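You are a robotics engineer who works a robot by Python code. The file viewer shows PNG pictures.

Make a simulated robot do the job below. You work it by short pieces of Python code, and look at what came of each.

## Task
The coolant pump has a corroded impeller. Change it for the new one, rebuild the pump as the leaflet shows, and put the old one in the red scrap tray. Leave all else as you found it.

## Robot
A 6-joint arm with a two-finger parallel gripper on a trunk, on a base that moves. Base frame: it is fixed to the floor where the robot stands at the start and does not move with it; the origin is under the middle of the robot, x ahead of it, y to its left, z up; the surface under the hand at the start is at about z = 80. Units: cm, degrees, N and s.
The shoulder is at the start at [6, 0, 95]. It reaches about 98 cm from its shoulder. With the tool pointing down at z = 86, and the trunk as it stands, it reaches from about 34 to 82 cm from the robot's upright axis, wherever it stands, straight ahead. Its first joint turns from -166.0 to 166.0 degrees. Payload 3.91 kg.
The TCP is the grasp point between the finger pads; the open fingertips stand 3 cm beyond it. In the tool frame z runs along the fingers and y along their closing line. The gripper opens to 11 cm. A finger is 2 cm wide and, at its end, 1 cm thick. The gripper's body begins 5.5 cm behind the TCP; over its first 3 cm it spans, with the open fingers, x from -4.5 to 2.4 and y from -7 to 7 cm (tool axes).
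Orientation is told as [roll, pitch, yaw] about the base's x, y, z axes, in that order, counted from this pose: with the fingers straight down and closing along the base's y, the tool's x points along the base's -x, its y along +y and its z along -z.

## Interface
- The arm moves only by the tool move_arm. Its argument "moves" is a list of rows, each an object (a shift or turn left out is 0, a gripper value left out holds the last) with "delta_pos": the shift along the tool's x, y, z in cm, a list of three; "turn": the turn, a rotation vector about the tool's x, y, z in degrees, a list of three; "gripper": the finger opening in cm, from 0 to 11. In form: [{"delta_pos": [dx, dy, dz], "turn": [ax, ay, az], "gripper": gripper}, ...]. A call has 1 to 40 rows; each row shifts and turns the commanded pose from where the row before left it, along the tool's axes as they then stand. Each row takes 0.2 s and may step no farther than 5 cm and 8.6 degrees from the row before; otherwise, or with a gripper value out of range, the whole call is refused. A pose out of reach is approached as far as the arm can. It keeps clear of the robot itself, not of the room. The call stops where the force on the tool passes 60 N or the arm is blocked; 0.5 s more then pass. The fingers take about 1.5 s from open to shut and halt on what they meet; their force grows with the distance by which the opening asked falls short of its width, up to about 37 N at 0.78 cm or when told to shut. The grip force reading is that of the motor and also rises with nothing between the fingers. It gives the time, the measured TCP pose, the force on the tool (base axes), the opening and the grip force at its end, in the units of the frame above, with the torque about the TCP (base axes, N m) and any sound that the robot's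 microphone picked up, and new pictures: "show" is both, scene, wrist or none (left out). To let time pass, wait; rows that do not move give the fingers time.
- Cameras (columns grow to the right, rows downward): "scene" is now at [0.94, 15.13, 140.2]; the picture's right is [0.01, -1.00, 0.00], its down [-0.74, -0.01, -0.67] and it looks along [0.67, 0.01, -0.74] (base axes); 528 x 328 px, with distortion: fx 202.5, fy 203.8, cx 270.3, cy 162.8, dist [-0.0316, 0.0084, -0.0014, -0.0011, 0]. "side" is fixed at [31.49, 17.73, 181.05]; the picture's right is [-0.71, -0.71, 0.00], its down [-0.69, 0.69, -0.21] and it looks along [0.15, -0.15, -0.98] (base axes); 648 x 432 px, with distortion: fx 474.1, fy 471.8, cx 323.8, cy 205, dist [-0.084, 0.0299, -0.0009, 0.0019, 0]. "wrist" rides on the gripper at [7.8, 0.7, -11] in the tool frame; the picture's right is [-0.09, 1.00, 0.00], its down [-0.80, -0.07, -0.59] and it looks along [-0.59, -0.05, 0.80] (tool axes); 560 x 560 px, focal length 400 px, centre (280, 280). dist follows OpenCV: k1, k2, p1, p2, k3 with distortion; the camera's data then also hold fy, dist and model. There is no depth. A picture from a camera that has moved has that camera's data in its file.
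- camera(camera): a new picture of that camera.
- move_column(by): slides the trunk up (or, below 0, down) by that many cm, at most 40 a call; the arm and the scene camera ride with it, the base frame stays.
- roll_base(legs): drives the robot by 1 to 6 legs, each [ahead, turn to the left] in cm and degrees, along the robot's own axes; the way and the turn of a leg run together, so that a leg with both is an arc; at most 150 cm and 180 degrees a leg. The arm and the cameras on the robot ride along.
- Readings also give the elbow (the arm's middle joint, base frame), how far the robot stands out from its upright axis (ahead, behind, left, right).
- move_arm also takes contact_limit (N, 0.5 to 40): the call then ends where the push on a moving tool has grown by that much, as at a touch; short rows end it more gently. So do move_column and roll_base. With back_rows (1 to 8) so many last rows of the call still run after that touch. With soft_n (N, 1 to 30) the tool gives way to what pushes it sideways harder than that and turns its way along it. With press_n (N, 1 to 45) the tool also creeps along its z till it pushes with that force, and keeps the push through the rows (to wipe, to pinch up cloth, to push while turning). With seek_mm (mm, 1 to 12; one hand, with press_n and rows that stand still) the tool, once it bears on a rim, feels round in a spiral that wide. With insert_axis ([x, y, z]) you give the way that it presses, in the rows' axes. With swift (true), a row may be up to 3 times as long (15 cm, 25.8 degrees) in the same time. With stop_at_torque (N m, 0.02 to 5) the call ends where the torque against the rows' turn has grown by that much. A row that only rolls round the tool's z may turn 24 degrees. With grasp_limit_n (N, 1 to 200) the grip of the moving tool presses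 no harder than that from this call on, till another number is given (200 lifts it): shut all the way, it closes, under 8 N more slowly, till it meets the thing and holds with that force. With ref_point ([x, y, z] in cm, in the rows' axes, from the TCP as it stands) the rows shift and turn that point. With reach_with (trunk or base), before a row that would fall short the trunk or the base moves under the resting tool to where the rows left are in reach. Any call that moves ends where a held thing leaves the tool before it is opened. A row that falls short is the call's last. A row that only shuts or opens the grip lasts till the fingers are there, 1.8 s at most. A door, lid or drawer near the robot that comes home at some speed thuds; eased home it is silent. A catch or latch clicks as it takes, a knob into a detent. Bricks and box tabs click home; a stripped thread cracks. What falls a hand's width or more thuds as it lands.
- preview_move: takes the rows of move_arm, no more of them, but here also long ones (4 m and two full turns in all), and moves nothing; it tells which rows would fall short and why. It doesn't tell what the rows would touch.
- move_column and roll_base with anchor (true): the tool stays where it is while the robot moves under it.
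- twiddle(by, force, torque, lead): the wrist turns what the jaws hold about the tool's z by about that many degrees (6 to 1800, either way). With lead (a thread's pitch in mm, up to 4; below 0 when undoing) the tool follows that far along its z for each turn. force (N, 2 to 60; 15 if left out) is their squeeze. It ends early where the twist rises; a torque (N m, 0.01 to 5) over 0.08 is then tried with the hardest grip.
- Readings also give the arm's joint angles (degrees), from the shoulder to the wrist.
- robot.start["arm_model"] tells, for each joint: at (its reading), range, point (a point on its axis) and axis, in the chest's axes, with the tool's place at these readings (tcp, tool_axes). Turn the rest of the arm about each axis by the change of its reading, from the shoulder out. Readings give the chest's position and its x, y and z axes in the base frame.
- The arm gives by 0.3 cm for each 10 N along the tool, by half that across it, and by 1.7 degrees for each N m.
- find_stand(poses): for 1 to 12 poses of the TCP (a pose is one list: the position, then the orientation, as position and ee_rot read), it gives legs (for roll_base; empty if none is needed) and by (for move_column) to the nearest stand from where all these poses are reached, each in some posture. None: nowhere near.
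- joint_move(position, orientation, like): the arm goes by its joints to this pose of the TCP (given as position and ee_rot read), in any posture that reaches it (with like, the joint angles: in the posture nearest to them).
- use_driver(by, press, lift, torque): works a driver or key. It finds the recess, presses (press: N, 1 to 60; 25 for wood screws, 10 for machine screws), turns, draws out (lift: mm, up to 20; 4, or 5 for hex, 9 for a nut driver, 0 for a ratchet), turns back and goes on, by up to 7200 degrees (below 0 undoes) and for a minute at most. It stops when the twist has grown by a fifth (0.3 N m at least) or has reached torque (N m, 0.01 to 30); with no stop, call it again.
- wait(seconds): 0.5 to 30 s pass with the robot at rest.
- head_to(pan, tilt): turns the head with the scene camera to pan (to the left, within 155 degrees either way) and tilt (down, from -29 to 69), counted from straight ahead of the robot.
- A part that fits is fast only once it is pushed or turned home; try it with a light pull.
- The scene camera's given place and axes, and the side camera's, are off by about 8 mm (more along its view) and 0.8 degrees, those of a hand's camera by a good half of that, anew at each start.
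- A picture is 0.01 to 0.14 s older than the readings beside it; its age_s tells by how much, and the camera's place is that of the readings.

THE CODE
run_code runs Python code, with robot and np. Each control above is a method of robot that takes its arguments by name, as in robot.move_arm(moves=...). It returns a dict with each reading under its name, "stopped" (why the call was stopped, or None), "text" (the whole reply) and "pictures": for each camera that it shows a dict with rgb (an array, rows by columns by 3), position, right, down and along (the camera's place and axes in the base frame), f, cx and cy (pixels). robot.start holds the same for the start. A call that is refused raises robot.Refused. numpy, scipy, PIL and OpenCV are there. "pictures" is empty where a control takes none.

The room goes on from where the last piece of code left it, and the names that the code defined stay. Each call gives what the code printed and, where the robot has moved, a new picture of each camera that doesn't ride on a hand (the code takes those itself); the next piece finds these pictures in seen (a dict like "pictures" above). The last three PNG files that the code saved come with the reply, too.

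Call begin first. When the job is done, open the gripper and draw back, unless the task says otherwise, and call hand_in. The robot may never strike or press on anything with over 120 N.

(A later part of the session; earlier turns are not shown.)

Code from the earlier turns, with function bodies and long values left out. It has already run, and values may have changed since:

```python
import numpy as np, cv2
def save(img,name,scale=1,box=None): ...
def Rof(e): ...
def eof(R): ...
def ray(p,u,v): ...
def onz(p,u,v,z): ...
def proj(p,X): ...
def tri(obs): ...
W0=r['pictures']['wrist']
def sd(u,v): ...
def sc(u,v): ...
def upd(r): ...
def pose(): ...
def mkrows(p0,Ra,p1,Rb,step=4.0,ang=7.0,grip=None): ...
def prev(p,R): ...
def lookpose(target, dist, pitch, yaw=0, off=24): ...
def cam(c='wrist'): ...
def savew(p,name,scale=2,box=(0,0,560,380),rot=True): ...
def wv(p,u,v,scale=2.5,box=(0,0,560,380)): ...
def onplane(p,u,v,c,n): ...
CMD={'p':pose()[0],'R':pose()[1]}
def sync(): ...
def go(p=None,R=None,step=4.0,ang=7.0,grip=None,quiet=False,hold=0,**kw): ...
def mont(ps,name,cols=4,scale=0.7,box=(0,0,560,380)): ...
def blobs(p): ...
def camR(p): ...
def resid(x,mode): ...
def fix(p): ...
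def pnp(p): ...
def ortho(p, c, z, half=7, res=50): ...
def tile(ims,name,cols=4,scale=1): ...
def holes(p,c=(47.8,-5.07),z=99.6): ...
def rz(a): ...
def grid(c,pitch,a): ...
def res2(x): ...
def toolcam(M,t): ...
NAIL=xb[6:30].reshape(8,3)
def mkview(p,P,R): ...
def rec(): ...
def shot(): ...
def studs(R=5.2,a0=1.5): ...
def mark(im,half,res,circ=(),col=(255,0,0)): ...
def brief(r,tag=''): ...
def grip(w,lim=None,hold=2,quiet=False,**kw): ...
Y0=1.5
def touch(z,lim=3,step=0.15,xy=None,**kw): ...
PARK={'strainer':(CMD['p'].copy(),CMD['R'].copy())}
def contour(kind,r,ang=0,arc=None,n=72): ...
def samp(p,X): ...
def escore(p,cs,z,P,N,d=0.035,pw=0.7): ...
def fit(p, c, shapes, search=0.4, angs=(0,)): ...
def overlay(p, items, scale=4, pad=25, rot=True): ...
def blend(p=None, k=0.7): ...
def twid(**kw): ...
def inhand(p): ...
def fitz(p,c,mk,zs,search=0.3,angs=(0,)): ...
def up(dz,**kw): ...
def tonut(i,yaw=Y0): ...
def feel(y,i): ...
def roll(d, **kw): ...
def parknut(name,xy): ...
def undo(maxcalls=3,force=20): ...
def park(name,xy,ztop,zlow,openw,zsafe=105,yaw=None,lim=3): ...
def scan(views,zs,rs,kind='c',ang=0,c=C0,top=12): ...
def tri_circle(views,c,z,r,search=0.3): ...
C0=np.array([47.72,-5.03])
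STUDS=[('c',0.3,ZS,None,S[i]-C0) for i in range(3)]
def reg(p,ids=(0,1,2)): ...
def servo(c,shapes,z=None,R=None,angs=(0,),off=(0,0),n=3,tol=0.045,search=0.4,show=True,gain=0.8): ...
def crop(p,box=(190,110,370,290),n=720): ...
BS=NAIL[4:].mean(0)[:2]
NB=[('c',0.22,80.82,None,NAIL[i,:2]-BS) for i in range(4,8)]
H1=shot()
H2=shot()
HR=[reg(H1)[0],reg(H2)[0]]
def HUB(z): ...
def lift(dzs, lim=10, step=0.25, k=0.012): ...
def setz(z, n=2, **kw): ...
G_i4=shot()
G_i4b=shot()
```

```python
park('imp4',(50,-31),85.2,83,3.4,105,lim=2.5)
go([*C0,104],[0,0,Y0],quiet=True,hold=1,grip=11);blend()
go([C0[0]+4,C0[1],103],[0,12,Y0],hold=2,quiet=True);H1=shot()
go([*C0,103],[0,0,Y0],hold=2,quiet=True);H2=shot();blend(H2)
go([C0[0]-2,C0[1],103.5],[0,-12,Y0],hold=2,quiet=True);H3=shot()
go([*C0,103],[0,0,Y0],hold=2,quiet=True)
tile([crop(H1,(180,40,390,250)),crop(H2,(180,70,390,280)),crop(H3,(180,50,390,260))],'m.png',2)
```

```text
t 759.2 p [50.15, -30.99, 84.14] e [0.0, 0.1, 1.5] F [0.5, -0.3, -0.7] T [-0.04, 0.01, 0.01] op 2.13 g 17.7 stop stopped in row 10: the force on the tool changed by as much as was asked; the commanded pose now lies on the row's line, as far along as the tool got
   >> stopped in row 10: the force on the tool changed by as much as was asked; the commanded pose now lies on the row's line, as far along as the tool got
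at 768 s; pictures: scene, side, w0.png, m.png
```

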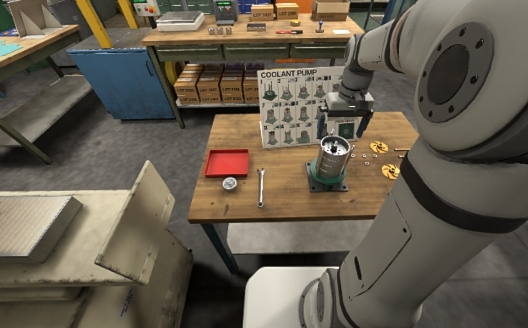

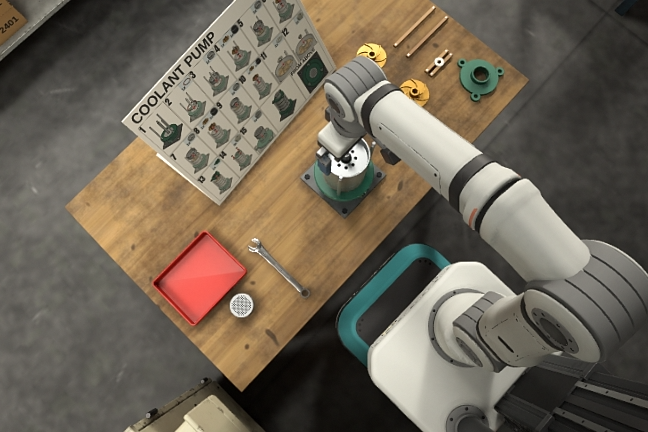

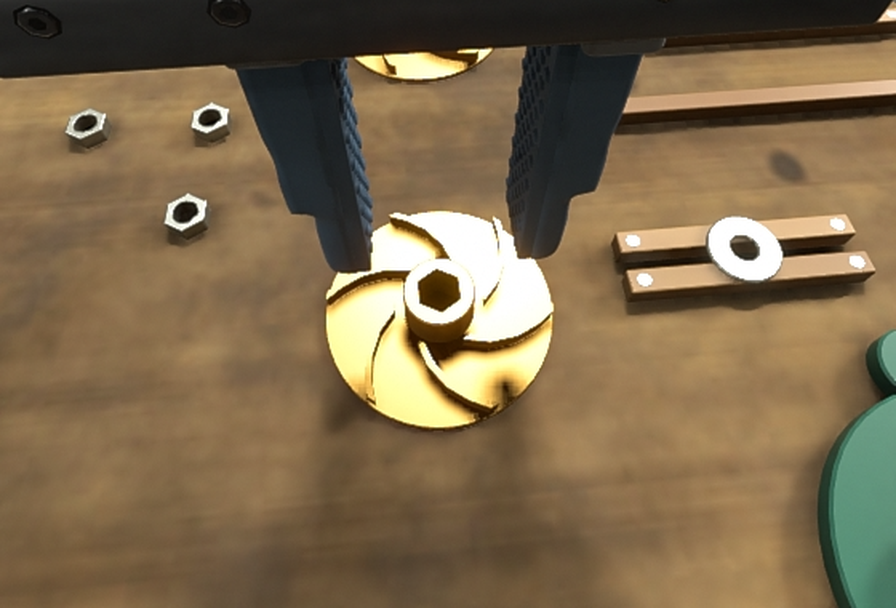

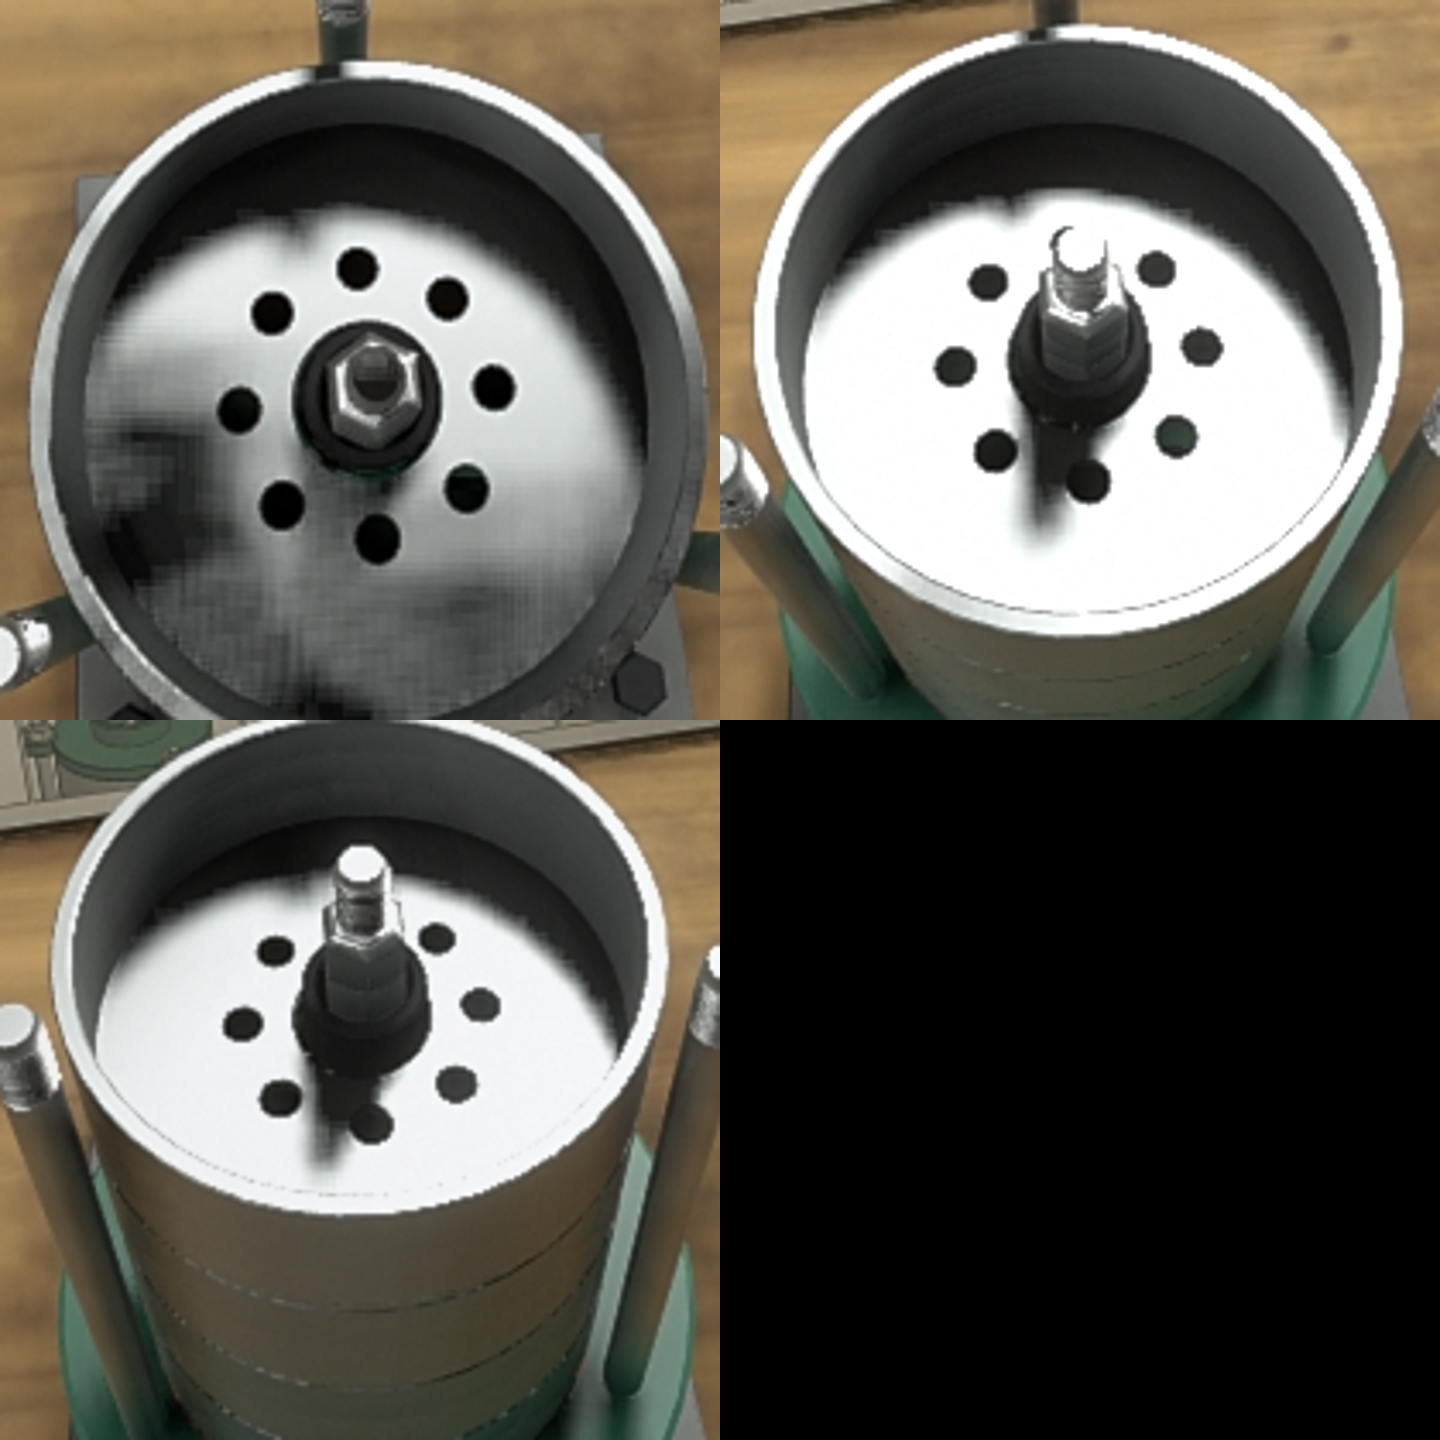

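```python
HR=[reg(q)[0] for q in (H1,H2,H3)]
scan(HR,np.arange(93,95.5,0.05),np.arange(0.6,1.4,0.025))
scan(HR,np.arange(93,97,0.05),np.arange(3.6,4.4,0.025))
def ring8(R,a0=1.5): return [R*np.array([np.cos(np.radians(a0+45*k)),np.sin(np.radians(a0+45*k))]) for k in range(8)]
res_=[(np.mean([escore(q,C0+o,z,*contour('c',rr,n=24))[0] for q in HR for o in ring8(R)]),z,R,rr) for z in np.arange(93.4,94.4,0.05) for R in np.arange(1.8,2.15,0.05) for rr in (0.3,)]
print(sorted(res_,reverse=True)[:3])
for a in range(24,42,2): print(a,end=' ');scan(HR,np.arange(95.8,96.6,0.05),np.arange(0.45,0.65,0.025),'h',a,top=2)
im=np.hstack([crop(q,b,480) for q,b in ((H1,(250,105,320,175)),(H2,(250,150,320,220)),(H3,(250,145,320,215)))])
save(255*(im/255.)**0.5,'m.png')
```

```text
[(94.0, 1.1, 17.7), (94.4, 1.08, 16.1), (94.55, 1.05, 16.0), (94.75, 1.0, 15.6), (95.4, 0.95, 12.0), (95.45, 0.68, 11.9), (94.7, 0.65, 11.7), (94.85, 0.65, 11.2), (95.0, 0.65, 11.1), (95.1, 0.65, 11.1), (95.3, 0.78, 10.5), (95.2, 0.78, 10.5)]
[(96.35, 4.2, 16.7), (96.45, 4.4, 13.7), (93.95, 4.12, 8.5), (96.95, 3.82, 6.9), (93.25, 4.35, 6.9), (93.45, 4.3, 6.8), (95.05, 3.87, 6.3), (93.0, 4.3, 6.3), (94.8, 3.95, 6.2), (95.35, 3.97, 6.2), (95.2, 4.0, 6.1), (94.8, 4.17, 5.6)]
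[(np.float32(24.884226), np.float64(93.84999999999998), np.float64(1.9000000000000001), 0.3), (np.float32(24.564001), np.float64(93.89999999999998), np.float64(1.9000000000000001), 0.3), (np.float32(24.340967), np.float64(93.79999999999998), np.float64(1.9000000000000001), 0.3)]
24 [(96.5, 0.58, 14.2), (96.3, 0.48, 13.2)]
26 [(96.5, 0.58, 14.4), (96.3, 0.48, 13.4)]
28 [(96.5, 0.58, 14.7), (96.3, 0.6, 14.0)]
30 [(96.5, 0.58, 14.8), (96.3, 0.48, 13.4)]
32 [(96.5, 0.58, 14.9), (96.3, 0.48, 13.2)]
34 [(96.5, 0.58, 14.9), (96.3, 0.48, 13.2)]
36 [(96.5, 0.58, 14.6), (96.3, 0.48, 13.2)]
38 [(96.5, 0.58, 14.4), (96.3, 0.48, 13.2)]
40 [(96.5, 0.58, 14.2), (96.3, 0.48, 13.3)]
at 768 s; pictures: m.png
```

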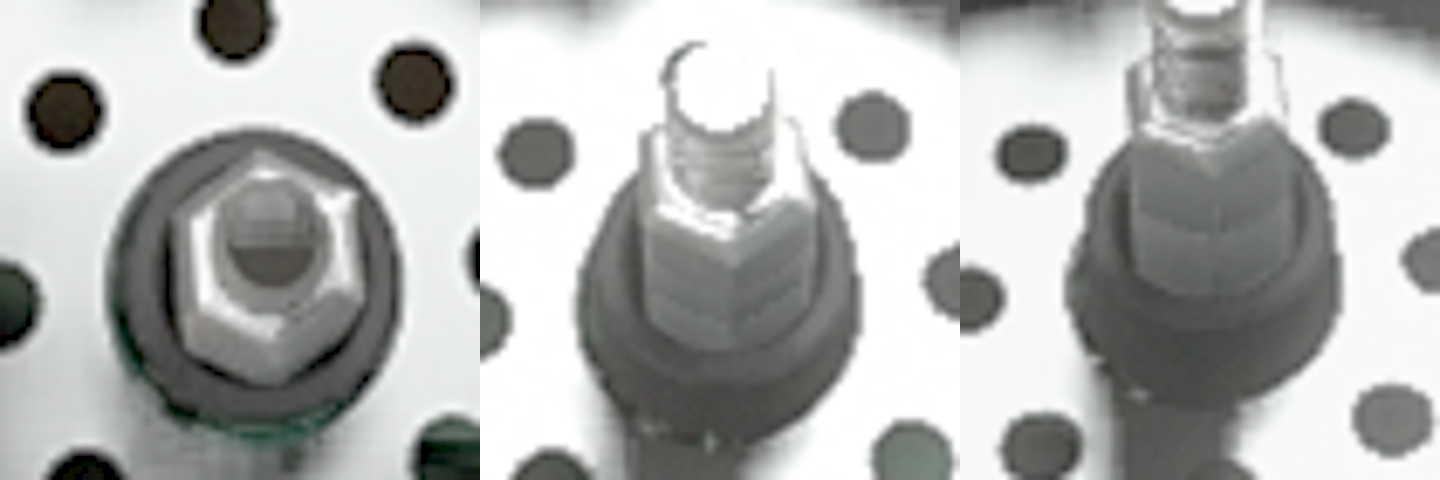

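```python
def FLOOR(z,a0=1.5): return [('c',0.3,z,None,o) for k,o in enumerate(ring8(1.9,a0)) if k!=0]
go([*C0,101.0],[0,0,Y0],hold=2,quiet=True,grip=3.0)
cc,a,p=servo(C0,FLOOR(93.87),None,[0,0,Y0])
go([*C0,97.8],step=0.5,contact_limit=4,quiet=True);setz(97.1,step=0.2,contact_limit=3)
grip(0,15,hold=4);G_s4=shot()
lift([0.3,0.5,0.8,1.0,1.0,1.2])
G_s4b=shot();tile([crop(G_s4,(190,120,370,300)),crop(G_s4b,(190,120,370,300))],'m.png',2)
```

```text
servo 0 fit [47.74 -4.96] 0 31.5 d [0.1  0.14] dz -0.08 [0.12 0.21 1.43]
 servo 1 fit [47.76 -4.94] 0 31.1 d [-0.03 -0.01] dz -0.11 [0.07 0.02 1.41]
setz t 774.5 p [47.72, -4.91, 97.03] e [0.0, -0.2, 1.5] F [-0.32, 0.04, -0.53] T [-0.02, -0.01, -0.01] op 2.99 g 0.1 stop None
grip t 776.5 p [47.67, -4.9, 97.07] e [0.0, -0.1, 1.5] F [-0.38, -0.42, 0.3] T [0.02, 0.0, 0.02] op 1.94 g 13.1 stop None
 t 777.8 p [47.78, -5.04, 97.35] e [0.0, -0.1, 1.5] F [0.1, 0.08, 0.01] T [0.03, 0.05, -0.02] op 1.94 g 13.5 stop None
 t 779.0 p [47.74, -4.91, 97.79] e [0.0, -0.1, 1.5] F [-0.18, -0.28, -0.08] T [-0.01, -0.01, -0.03] op 1.94 g 13.5 stop None
 t 780.5 p [47.65, -4.92, 98.55] e [0.0, -0.1, 1.5] F [-0.22, -0.24, -0.52] T [0.01, 0.03, 0.02] op 1.94 g 13.4 stop None
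 t 782.1 p [47.58, -4.9, 99.6] e [0.0, -0.1, 1.5] F [0.09, -0.04, -0.07] T [0.01, 0.01, 0.0] op 1.94 g 13.5 stop None
 t 783.8 p [47.82, -4.9, 100.6] e [0.0, -0.1, 1.5] F [0.02, 0.27, -0.04] T [0.03, 0.0, -0.03] op 1.94 g 13.2 stop None
 t 785.5 p [47.73, -4.92, 101.82] e [0.0, -0.1, 1.5] F [0.11, 0.01, -0.16] T [-0.02, 0.01, 0.03] op 1.94 g 13.4 stop None
at 786 s; pictures: scene, side, o.png, m.png
```

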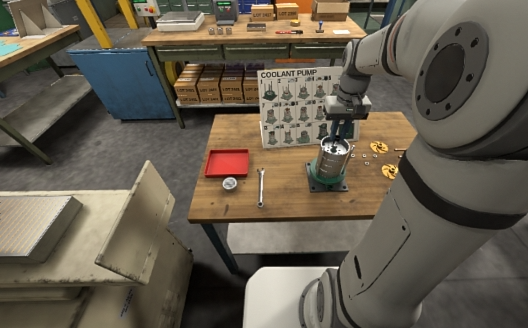

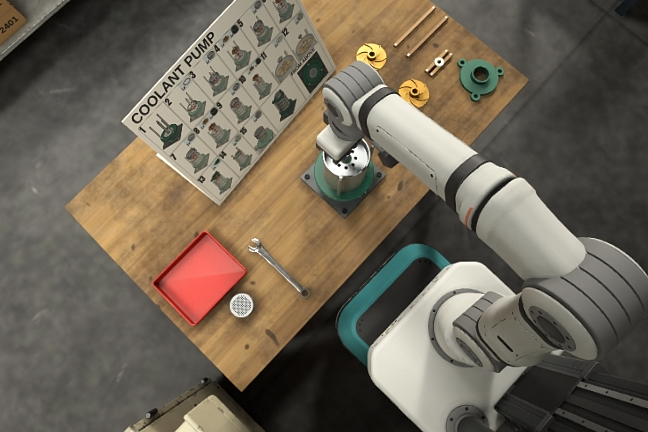

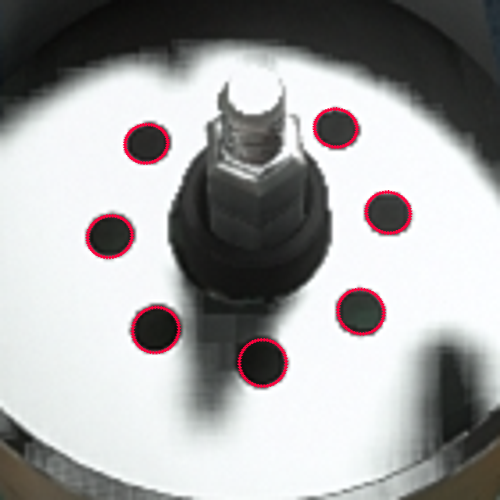

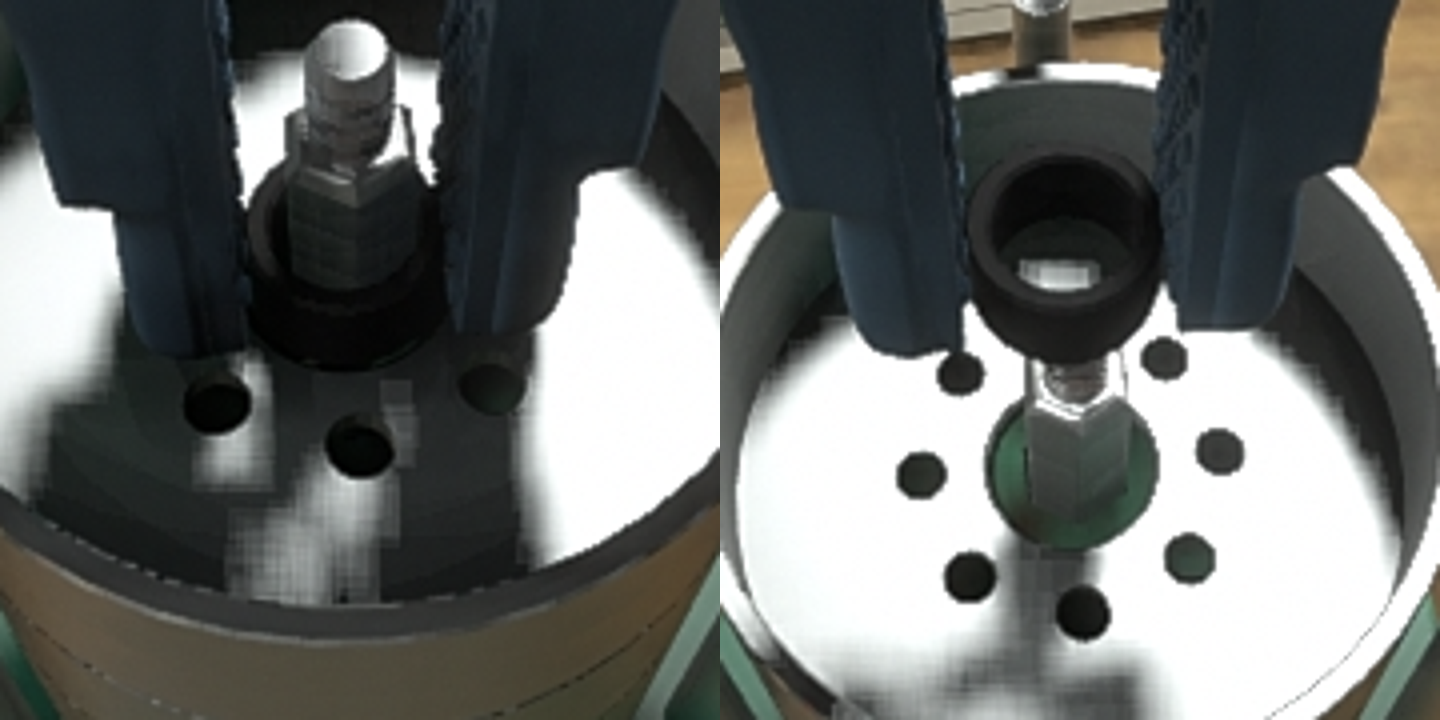

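```python
park('sleeve',(50,-21.5),84.6,82.6,3.0,105,lim=2)
go([*C0,104],[0,0,Y0],quiet=True,hold=1,grip=9.8);blend()
go([*C0,102.5],[0,0,Y0],hold=2,quiet=True)
cc,a,p=servo(C0,FLOOR(93.87),None,[0,0,Y0]);CH0=p
go([*C0,98.6],step=0.5,contact_limit=4,quiet=True);setz(97.7,step=0.3,contact_limit=3)
savew(shot(),'w.png',2.5)
```

```text
t 792.7 p [50.05, -21.13, 83.48] e [0.0, -0.1, 1.5] F [-0.1, -0.8, 0.7] T [-0.02, -0.01, -0.01] op 1.94 g 13.0 stop stopped in row 13: the force on the tool changed by as much as was asked; the commanded pose now lies on the row's line, as far along as the tool got
   >> stopped in row 13: the force on the tool changed by as much as was asked; the commanded pose now lies on the row's line, as far along as the tool got
 servo 0 fit [47.63 -5.  ] 0 31.3 d [-0.12  0.  ] dz 0.07 [0.05 0.05 1.65]
 servo 1 fit [47.76 -4.97] 0 31.0 d [ 0.02 -0.05] dz 0.08 [-0.03  0.03  1.68]
 servo 2 fit [47.73 -4.92] 0 31.1 d [0.02 0.06] dz 0.03 [0.02 0.01 1.64]
setz t 803.6 p [47.73, -5.07, 97.71] e [0.0, 0.1, 1.7] F [0.28, -0.07, -0.34] T [-0.03, 0.0, -0.01] op 9.79 g 0.1 stop None
at 804 s; pictures: scene, side, w0.png, o.png, w.png
```

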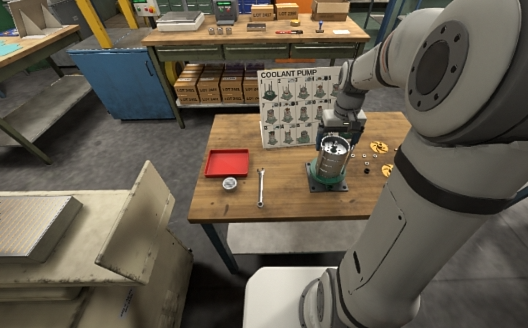

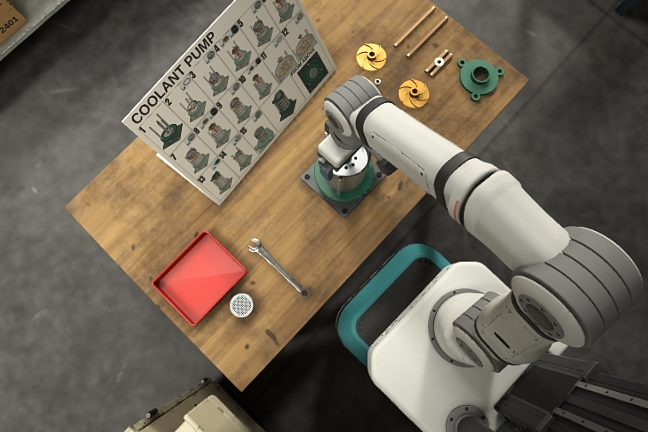

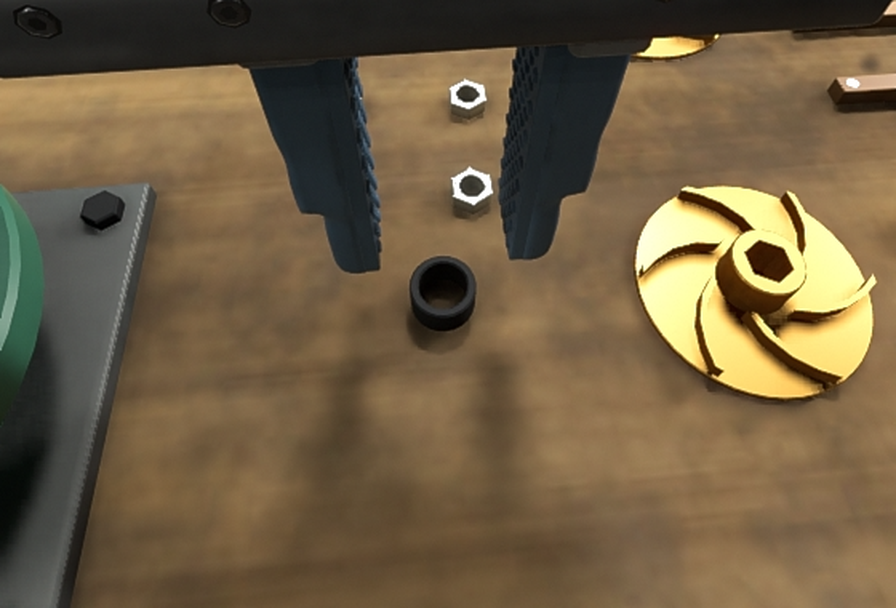

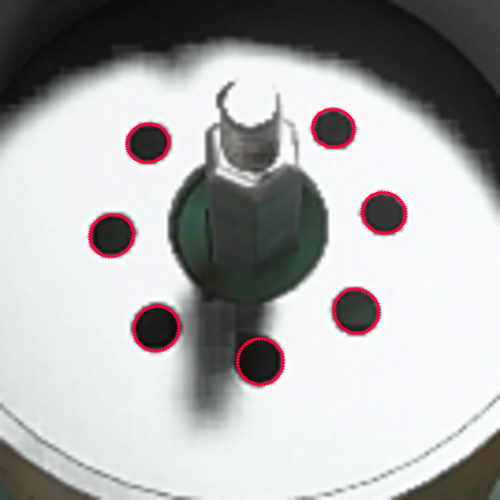

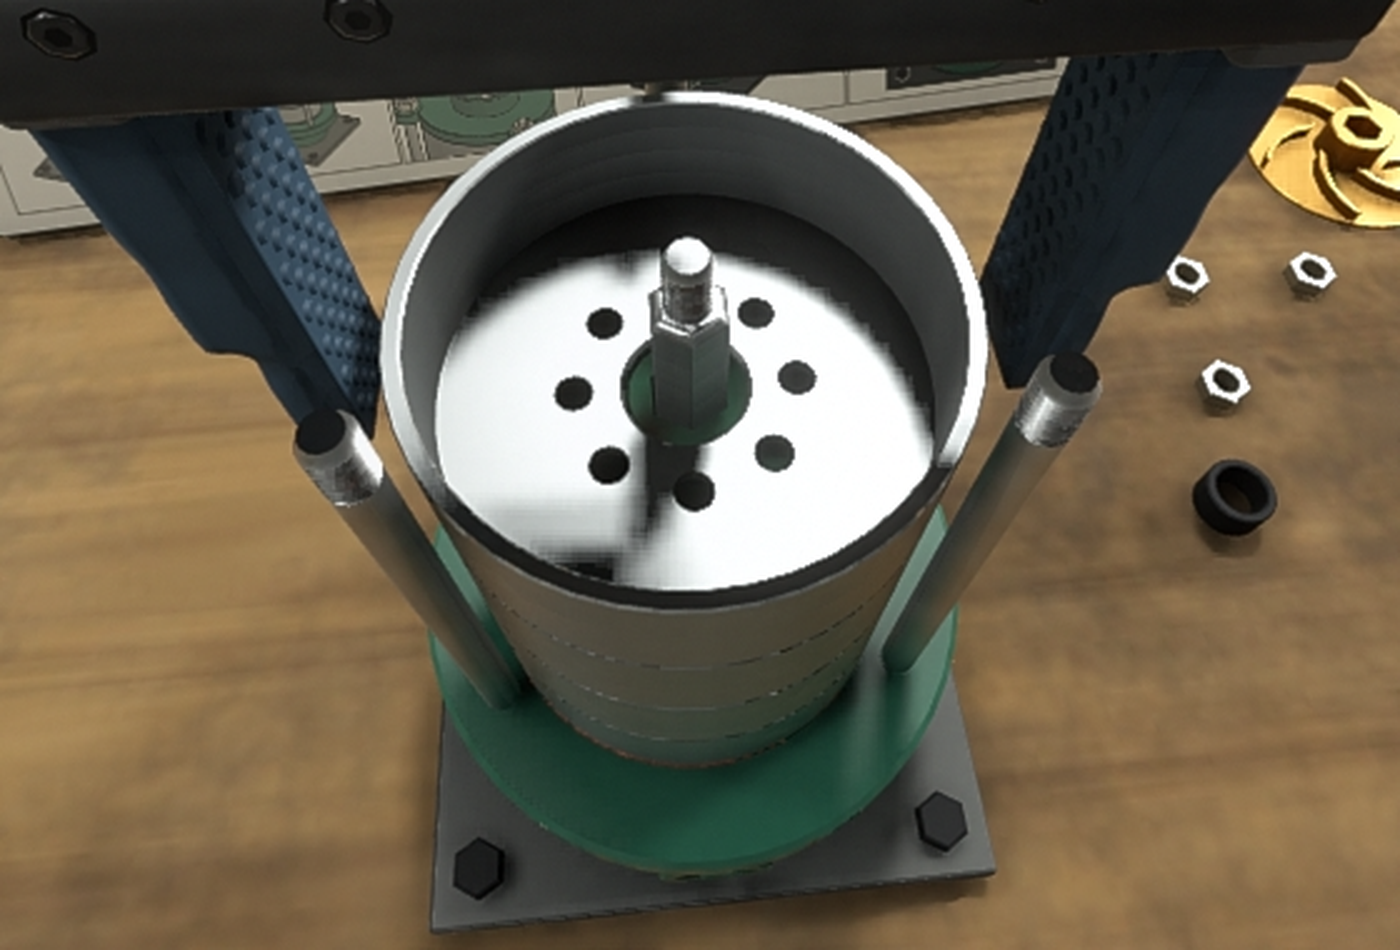

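```python
setz(97.3,step=0.2,contact_limit=3)
grip(0,25,hold=4);G_c4=shot()
lift([0.2,0.3,0.5,1.0,1.5,1.5,1.2],lim=12)
G_c4b=shot();tile([crop(G_c4,(140,90,420,370)),crop(G_c4b,(140,90,420,370))],'m.png',2)
```

```text
setz t 805.6 p [47.65, -4.96, 97.3] e [0.0, 0.1, 1.7] F [0.28, -0.04, -0.16] T [-0.01, -0.04, -0.03] op 9.79 g 0.1 stop None
grip t 807.2 p [47.66, -4.95, 97.28] e [0.0, 0.1, 1.7] F [-0.3, 0.07, 0.33] T [0.01, -0.02, -0.01] op 8.98 g 22.2 stop None
 t 808.2 p [47.71, -5.02, 97.4] e [0.0, 0.1, 1.7] F [-0.31, -0.15, -2.64] T [-0.01, -0.02, 0.0] op 8.98 g 21.9 stop None
 t 809.4 p [47.74, -5.07, 97.57] e [0.0, 0.1, 1.7] F [-0.13, 0.34, -2.83] T [0.0, -0.04, 0.01] op 8.98 g 21.6 stop None
 t 810.6 p [47.71, -5.2, 98.22] e [0.0, 0.1, 1.7] F [-0.2, -0.08, -3.18] T [0.02, 0.0, -0.02] op 8.98 g 22.4 stop None
 t 812.2 p [47.72, -5.24, 99.13] e [0.0, 0.1, 1.7] F [-0.14, -0.36, -2.74] T [-0.01, 0.0, -0.02] op 8.98 g 21.9 stop None
 t 814.2 p [47.67, -5.14, 100.91] e [0.0, 0.1, 1.7] F [-0.38, 0.39, -3.07] T [0.03, -0.02, 0.04] op 8.98 g 21.7 stop None
 t 816.2 p [47.7, -5.12, 102.32] e [0.0, 0.1, 1.7] F [0.13, 0.05, -3.06] T [-0.01, 0.01, 0.03] op 8.98 g 21.8 stop None
 t 818.0 p [47.69, -5.05, 103.37] e [0.0, 0.1, 1.7] F [0.21, -0.42, -2.95] T [-0.01, -0.01, 0.05] op 8.98 g 22.1 stop None
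at 818 s; pictures: scene, side, m.png
```

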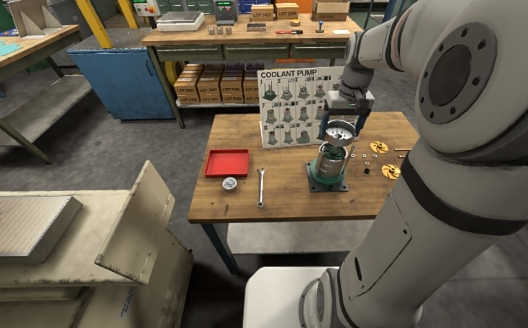

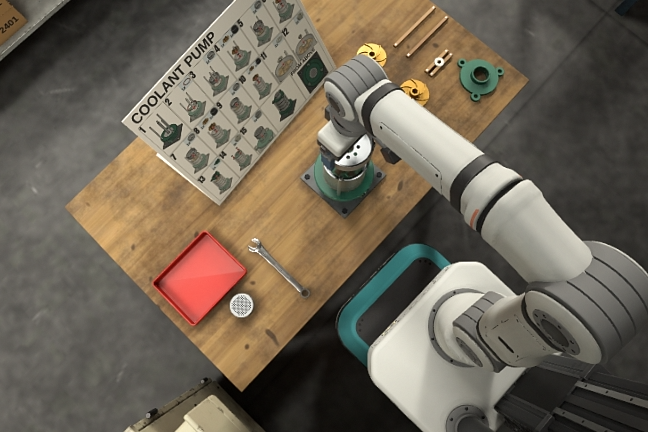

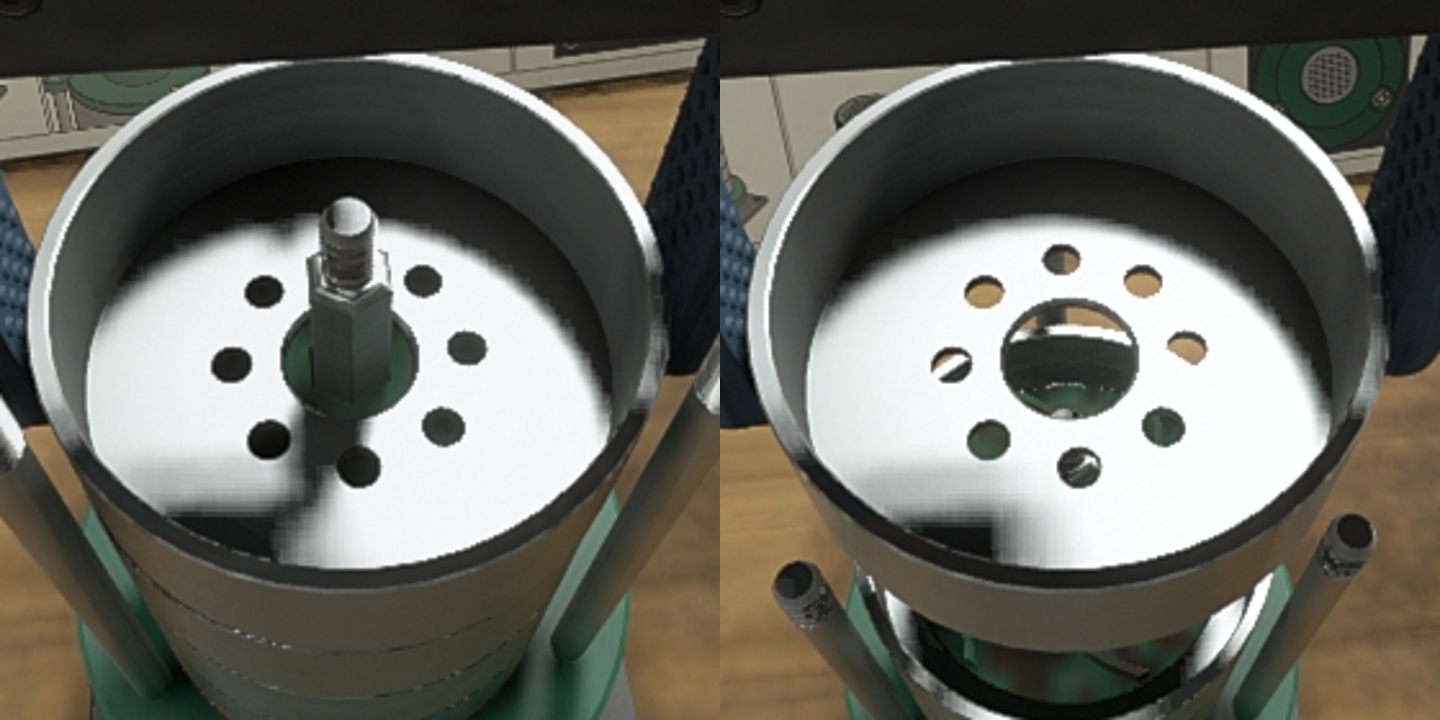

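```python
park('chamber',(40.5,-28),85.0,83,10.4,106,lim=4)
go([*C0,104],[0,0,Y0],quiet=True,hold=1,grip=11);blend()
go([C0[0]+4,C0[1],103],[0,12,Y0],hold=2,quiet=True);H1=shot()
go([*C0,103],[0,0,Y0],hold=2,quiet=True);H2=shot();blend(H2)
tile([crop(H1,(170,20,390,240)),crop(H2,(170,50,390,270))],'m.png',2)
HR=[reg(q)[0] for q in (H1,H2)]
scan(HR,np.arange(91,94,0.05),np.arange(3.3,4.7,0.025))
scan(HR,np.arange(92,94.5,0.05),np.arange(0.9,1.3,0.025))
```

```text
t 825.9 p [40.56, -28.04, 83.5] e [0.0, 0.1, 1.7] F [-0.5, 0.1, -3.9] T [0.01, 0.01, 0.0] op 8.98 g 21.5 stop stopped in row 13: the force on the tool changed by as much as was asked; the commanded pose now lies on the row's line, as far along as the tool got
   >> stopped in row 13: the force on the tool changed by as much as was asked; the commanded pose now lies on the row's line, as far along as the tool got
[(93.55, 4.2, 22.9), (93.6, 4.47, 17.3), (92.3, 3.57, 15.2), (92.85, 4.35, 14.8), (92.7, 4.67, 11.9), (92.8, 4.62, 11.9), (91.3, 4.12, 11.2), (91.2, 3.77, 11.1), (92.0, 4.6, 10.0), (91.6, 4.7, 9.8), (92.1, 3.95, 9.8), (92.45, 4.0, 9.5)]
[(93.6, 1.1, 11.4), (94.3, 1.05, 9.4), (94.2, 1.05, 9.4), (92.3, 1.1, 7.6), (92.2, 1.08, 7.6), (92.75, 1.23, 7.4), (92.8, 1.03, 7.1), (94.2, 1.28, 6.1), (92.2, 1.28, 5.6), (94.15, 0.9, 4.8), (94.3, 0.9, 4.7), (92.0, 0.9, 4.7)]
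at 834 s; pictures: scene, side, w0.png, m.png
```

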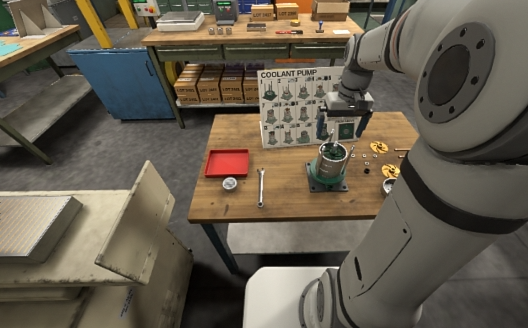

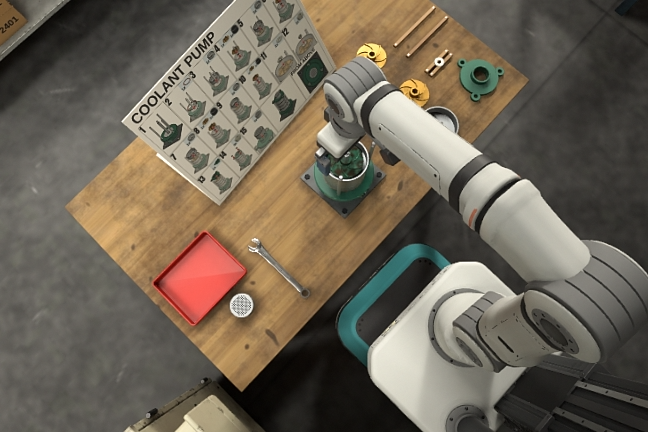

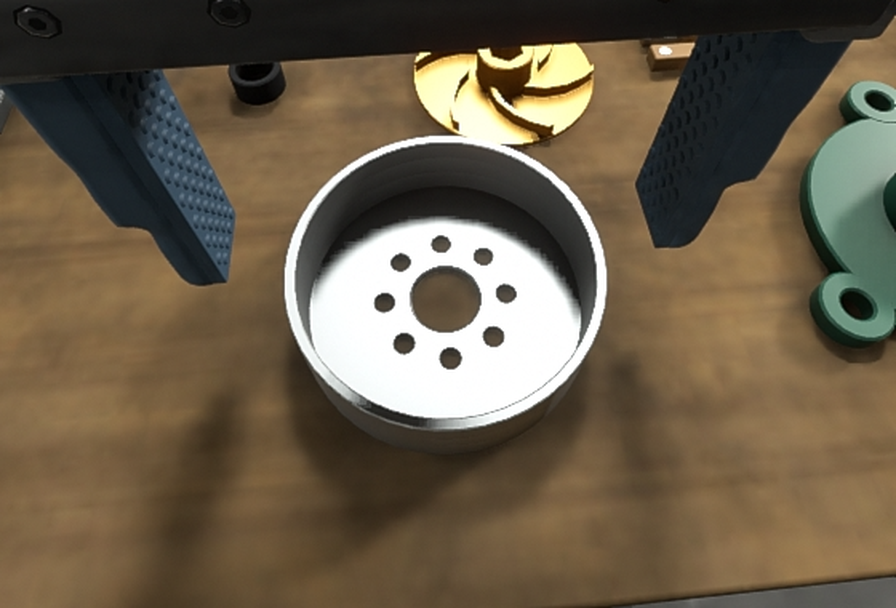

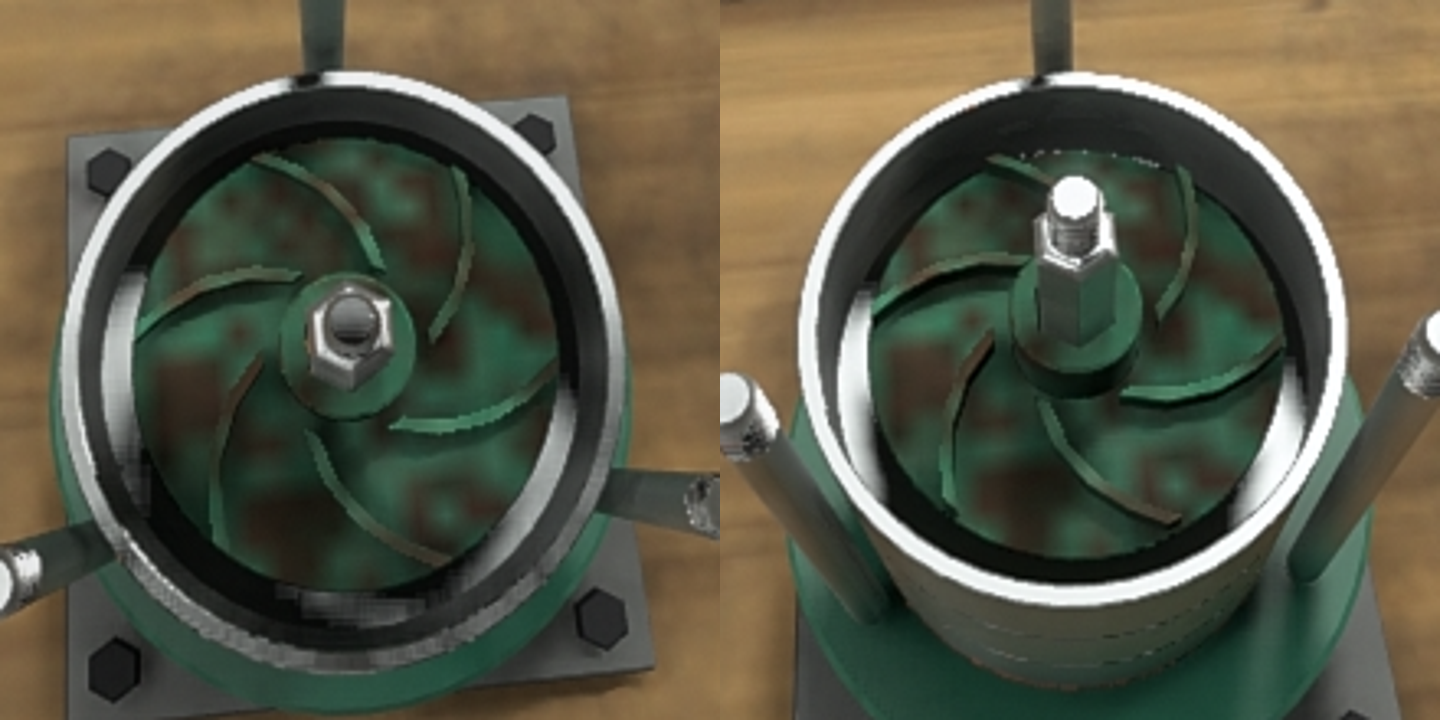

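```python
go([*C0,101.5],[0,0,Y0],hold=2,quiet=True,grip=3.2)
SHAFT=[('c',0.3,97.65)]+STUDS[1:]
cc,a,p=servo(C0,[('c',1.1,93.6),('c',0.3,97.65),('c',4.2,93.55,(120,240))],None,[0,0,Y0])
go([*C0,96.6],step=0.5,contact_limit=4,quiet=True);setz(95.9,step=0.2,contact_limit=3)
grip(0,20,hold=4);G_i3=shot()
lift([0.3,0.5,0.7,1.0,1.0,1.0,1.0,1.2])
G_i3b=shot();tile([crop(G_i3,(170,100,390,320)),crop(G_i3b,(170,100,390,320))],'m.png',2)
```

```text
servo 0 fit [47.75 -5.02] 0 22.4 d [ 0.04 -0.01] dz -0.15 [0.12 0.09 1.28]
setz t 839.6 p [47.61, -4.92, 95.88] e [0.1, 0.1, 1.3] F [0.04, -0.08, 0.18] T [0.02, 0.0, -0.01] op 3.23 g 0.1 stop None
grip t 841.4 p [47.64, -4.94, 95.86] e [0.1, 0.2, 1.3] F [-0.06, 0.09, -0.2] T [-0.03, 0.01, 0.01] op 2.13 g 17.9 stop None
 t 842.6 p [47.74, -5.01, 96.2] e [-0.1, 0.2, 1.3] F [-0.18, -2.68, -1.84] T [-0.08, 0.04, 0.0] op 2.13 g 18.2 stop None
 t 844.2 p [47.68, -5.0, 96.56] e [0.0, 0.3, 1.3] F [-3.4, -0.81, -1.97] T [0.01, 0.05, -0.02] op 2.13 g 17.1 stop None
 t 846.0 p [47.69, -5.05, 97.31] e [0.1, 0.2, 1.3] F [0.32, 0.13, -1.32] T [-0.01, -0.02, -0.03] op 2.13 g 17.6 stop None
 t 847.6 p [47.76, -4.86, 98.24] e [0.1, 0.2, 1.3] F [-0.5, -0.26, -1.25] T [0.02, 0.0, 0.0] op 2.13 g 17.7 stop None
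 t 849.2 p [47.67, -4.99, 99.29] e [0.1, 0.2, 1.3] F [-0.19, 0.17, -0.98] T [0.04, 0.0, -0.02] op 2.13 g 18.0 stop None
 t 850.8 p [47.76, -5.15, 100.44] e [0.0, -0.1, 1.3] F [-0.43, -0.31, -1.3] T [0.0, -0.02, -0.02] op 2.13 g 17.3 stop None
 t 852.4 p [47.78, -4.99, 101.4] e [0.0, -0.1, 1.3] F [0.25, 0.32, -0.99] T [0.0, -0.01, -0.01] op 2.13 g 17.7 stop None
 t 854.2 p [47.74, -5.11, 102.73] e [0.0, -0.1, 1.3] F [-0.22, 0.07, -0.89] T [-0.03, -0.02, 0.0] op 2.13 g 17.7 stop None
at 854 s; pictures: scene, side, o.png, m.png
```

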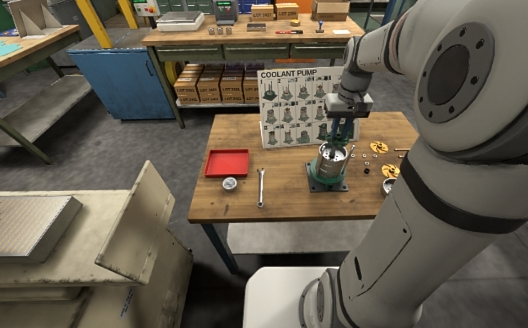

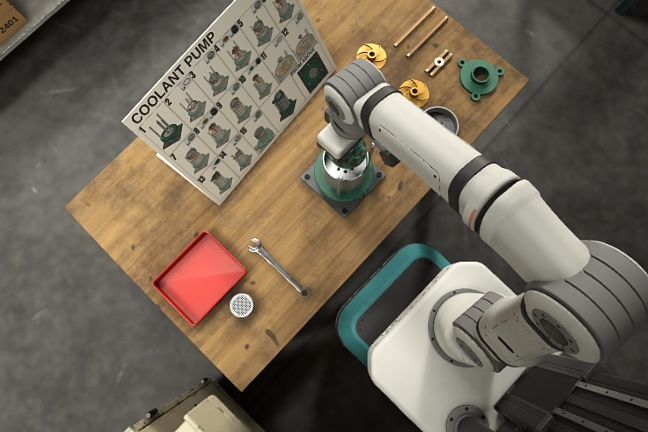

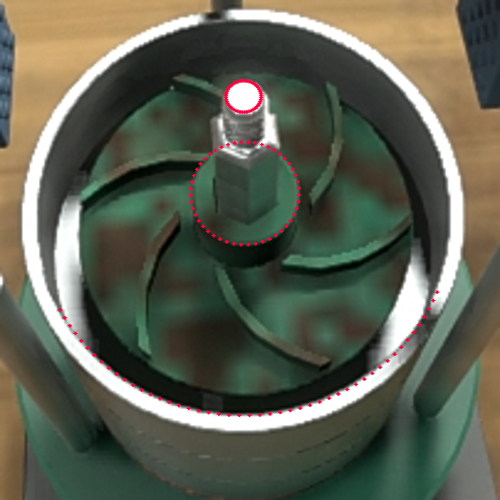

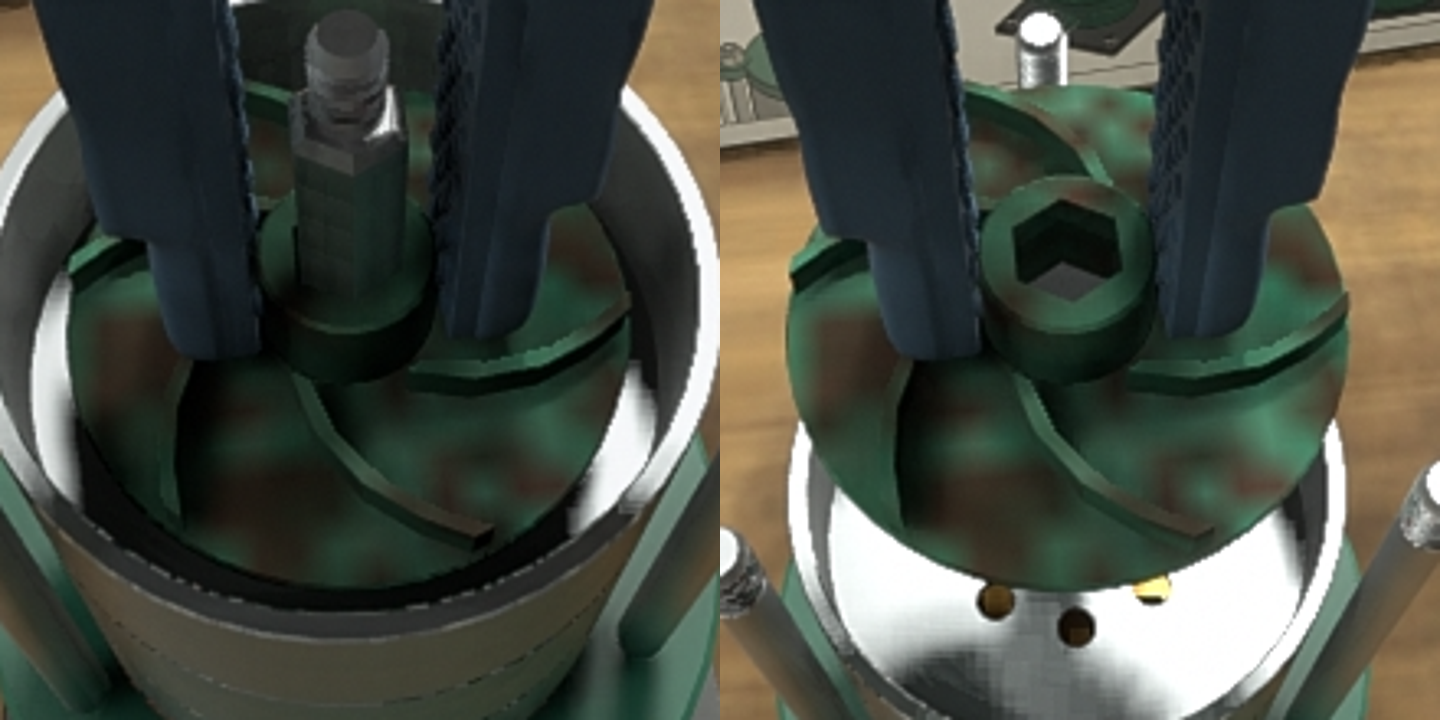

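```python
W0f=fix(W0)
cs=[onz(W0f,u/1.5,v/1.5,82.2) for u,v in [(527,272),(775,255),(530,430)]];print(cs)
TRAY=(cs[1]+cs[2])[:2]/2;print(TRAY)
go([*C0,106],quiet=True);go([*TRAY,106],step=3,quiet=True);go([*TRAY,89],step=3,hold=2);p=shot();blend(p)
savew(p,'w.png',2)
```

```text
[array([47.01, 24.1 , 82.2 ]), array([47.27, 40.06, 82.2 ]), array([60.11, 24.52, 82.2 ])]
[53.69 32.29]
 t 859.6 p [53.77, 32.24, 88.87] e [0.0, -0.1, 1.3] F [0.09, 0.22, -1.46] T [0.02, 0.01, -0.01] op 2.13 g 17.4 stop None
at 860 s; pictures: scene, side, w.png
```

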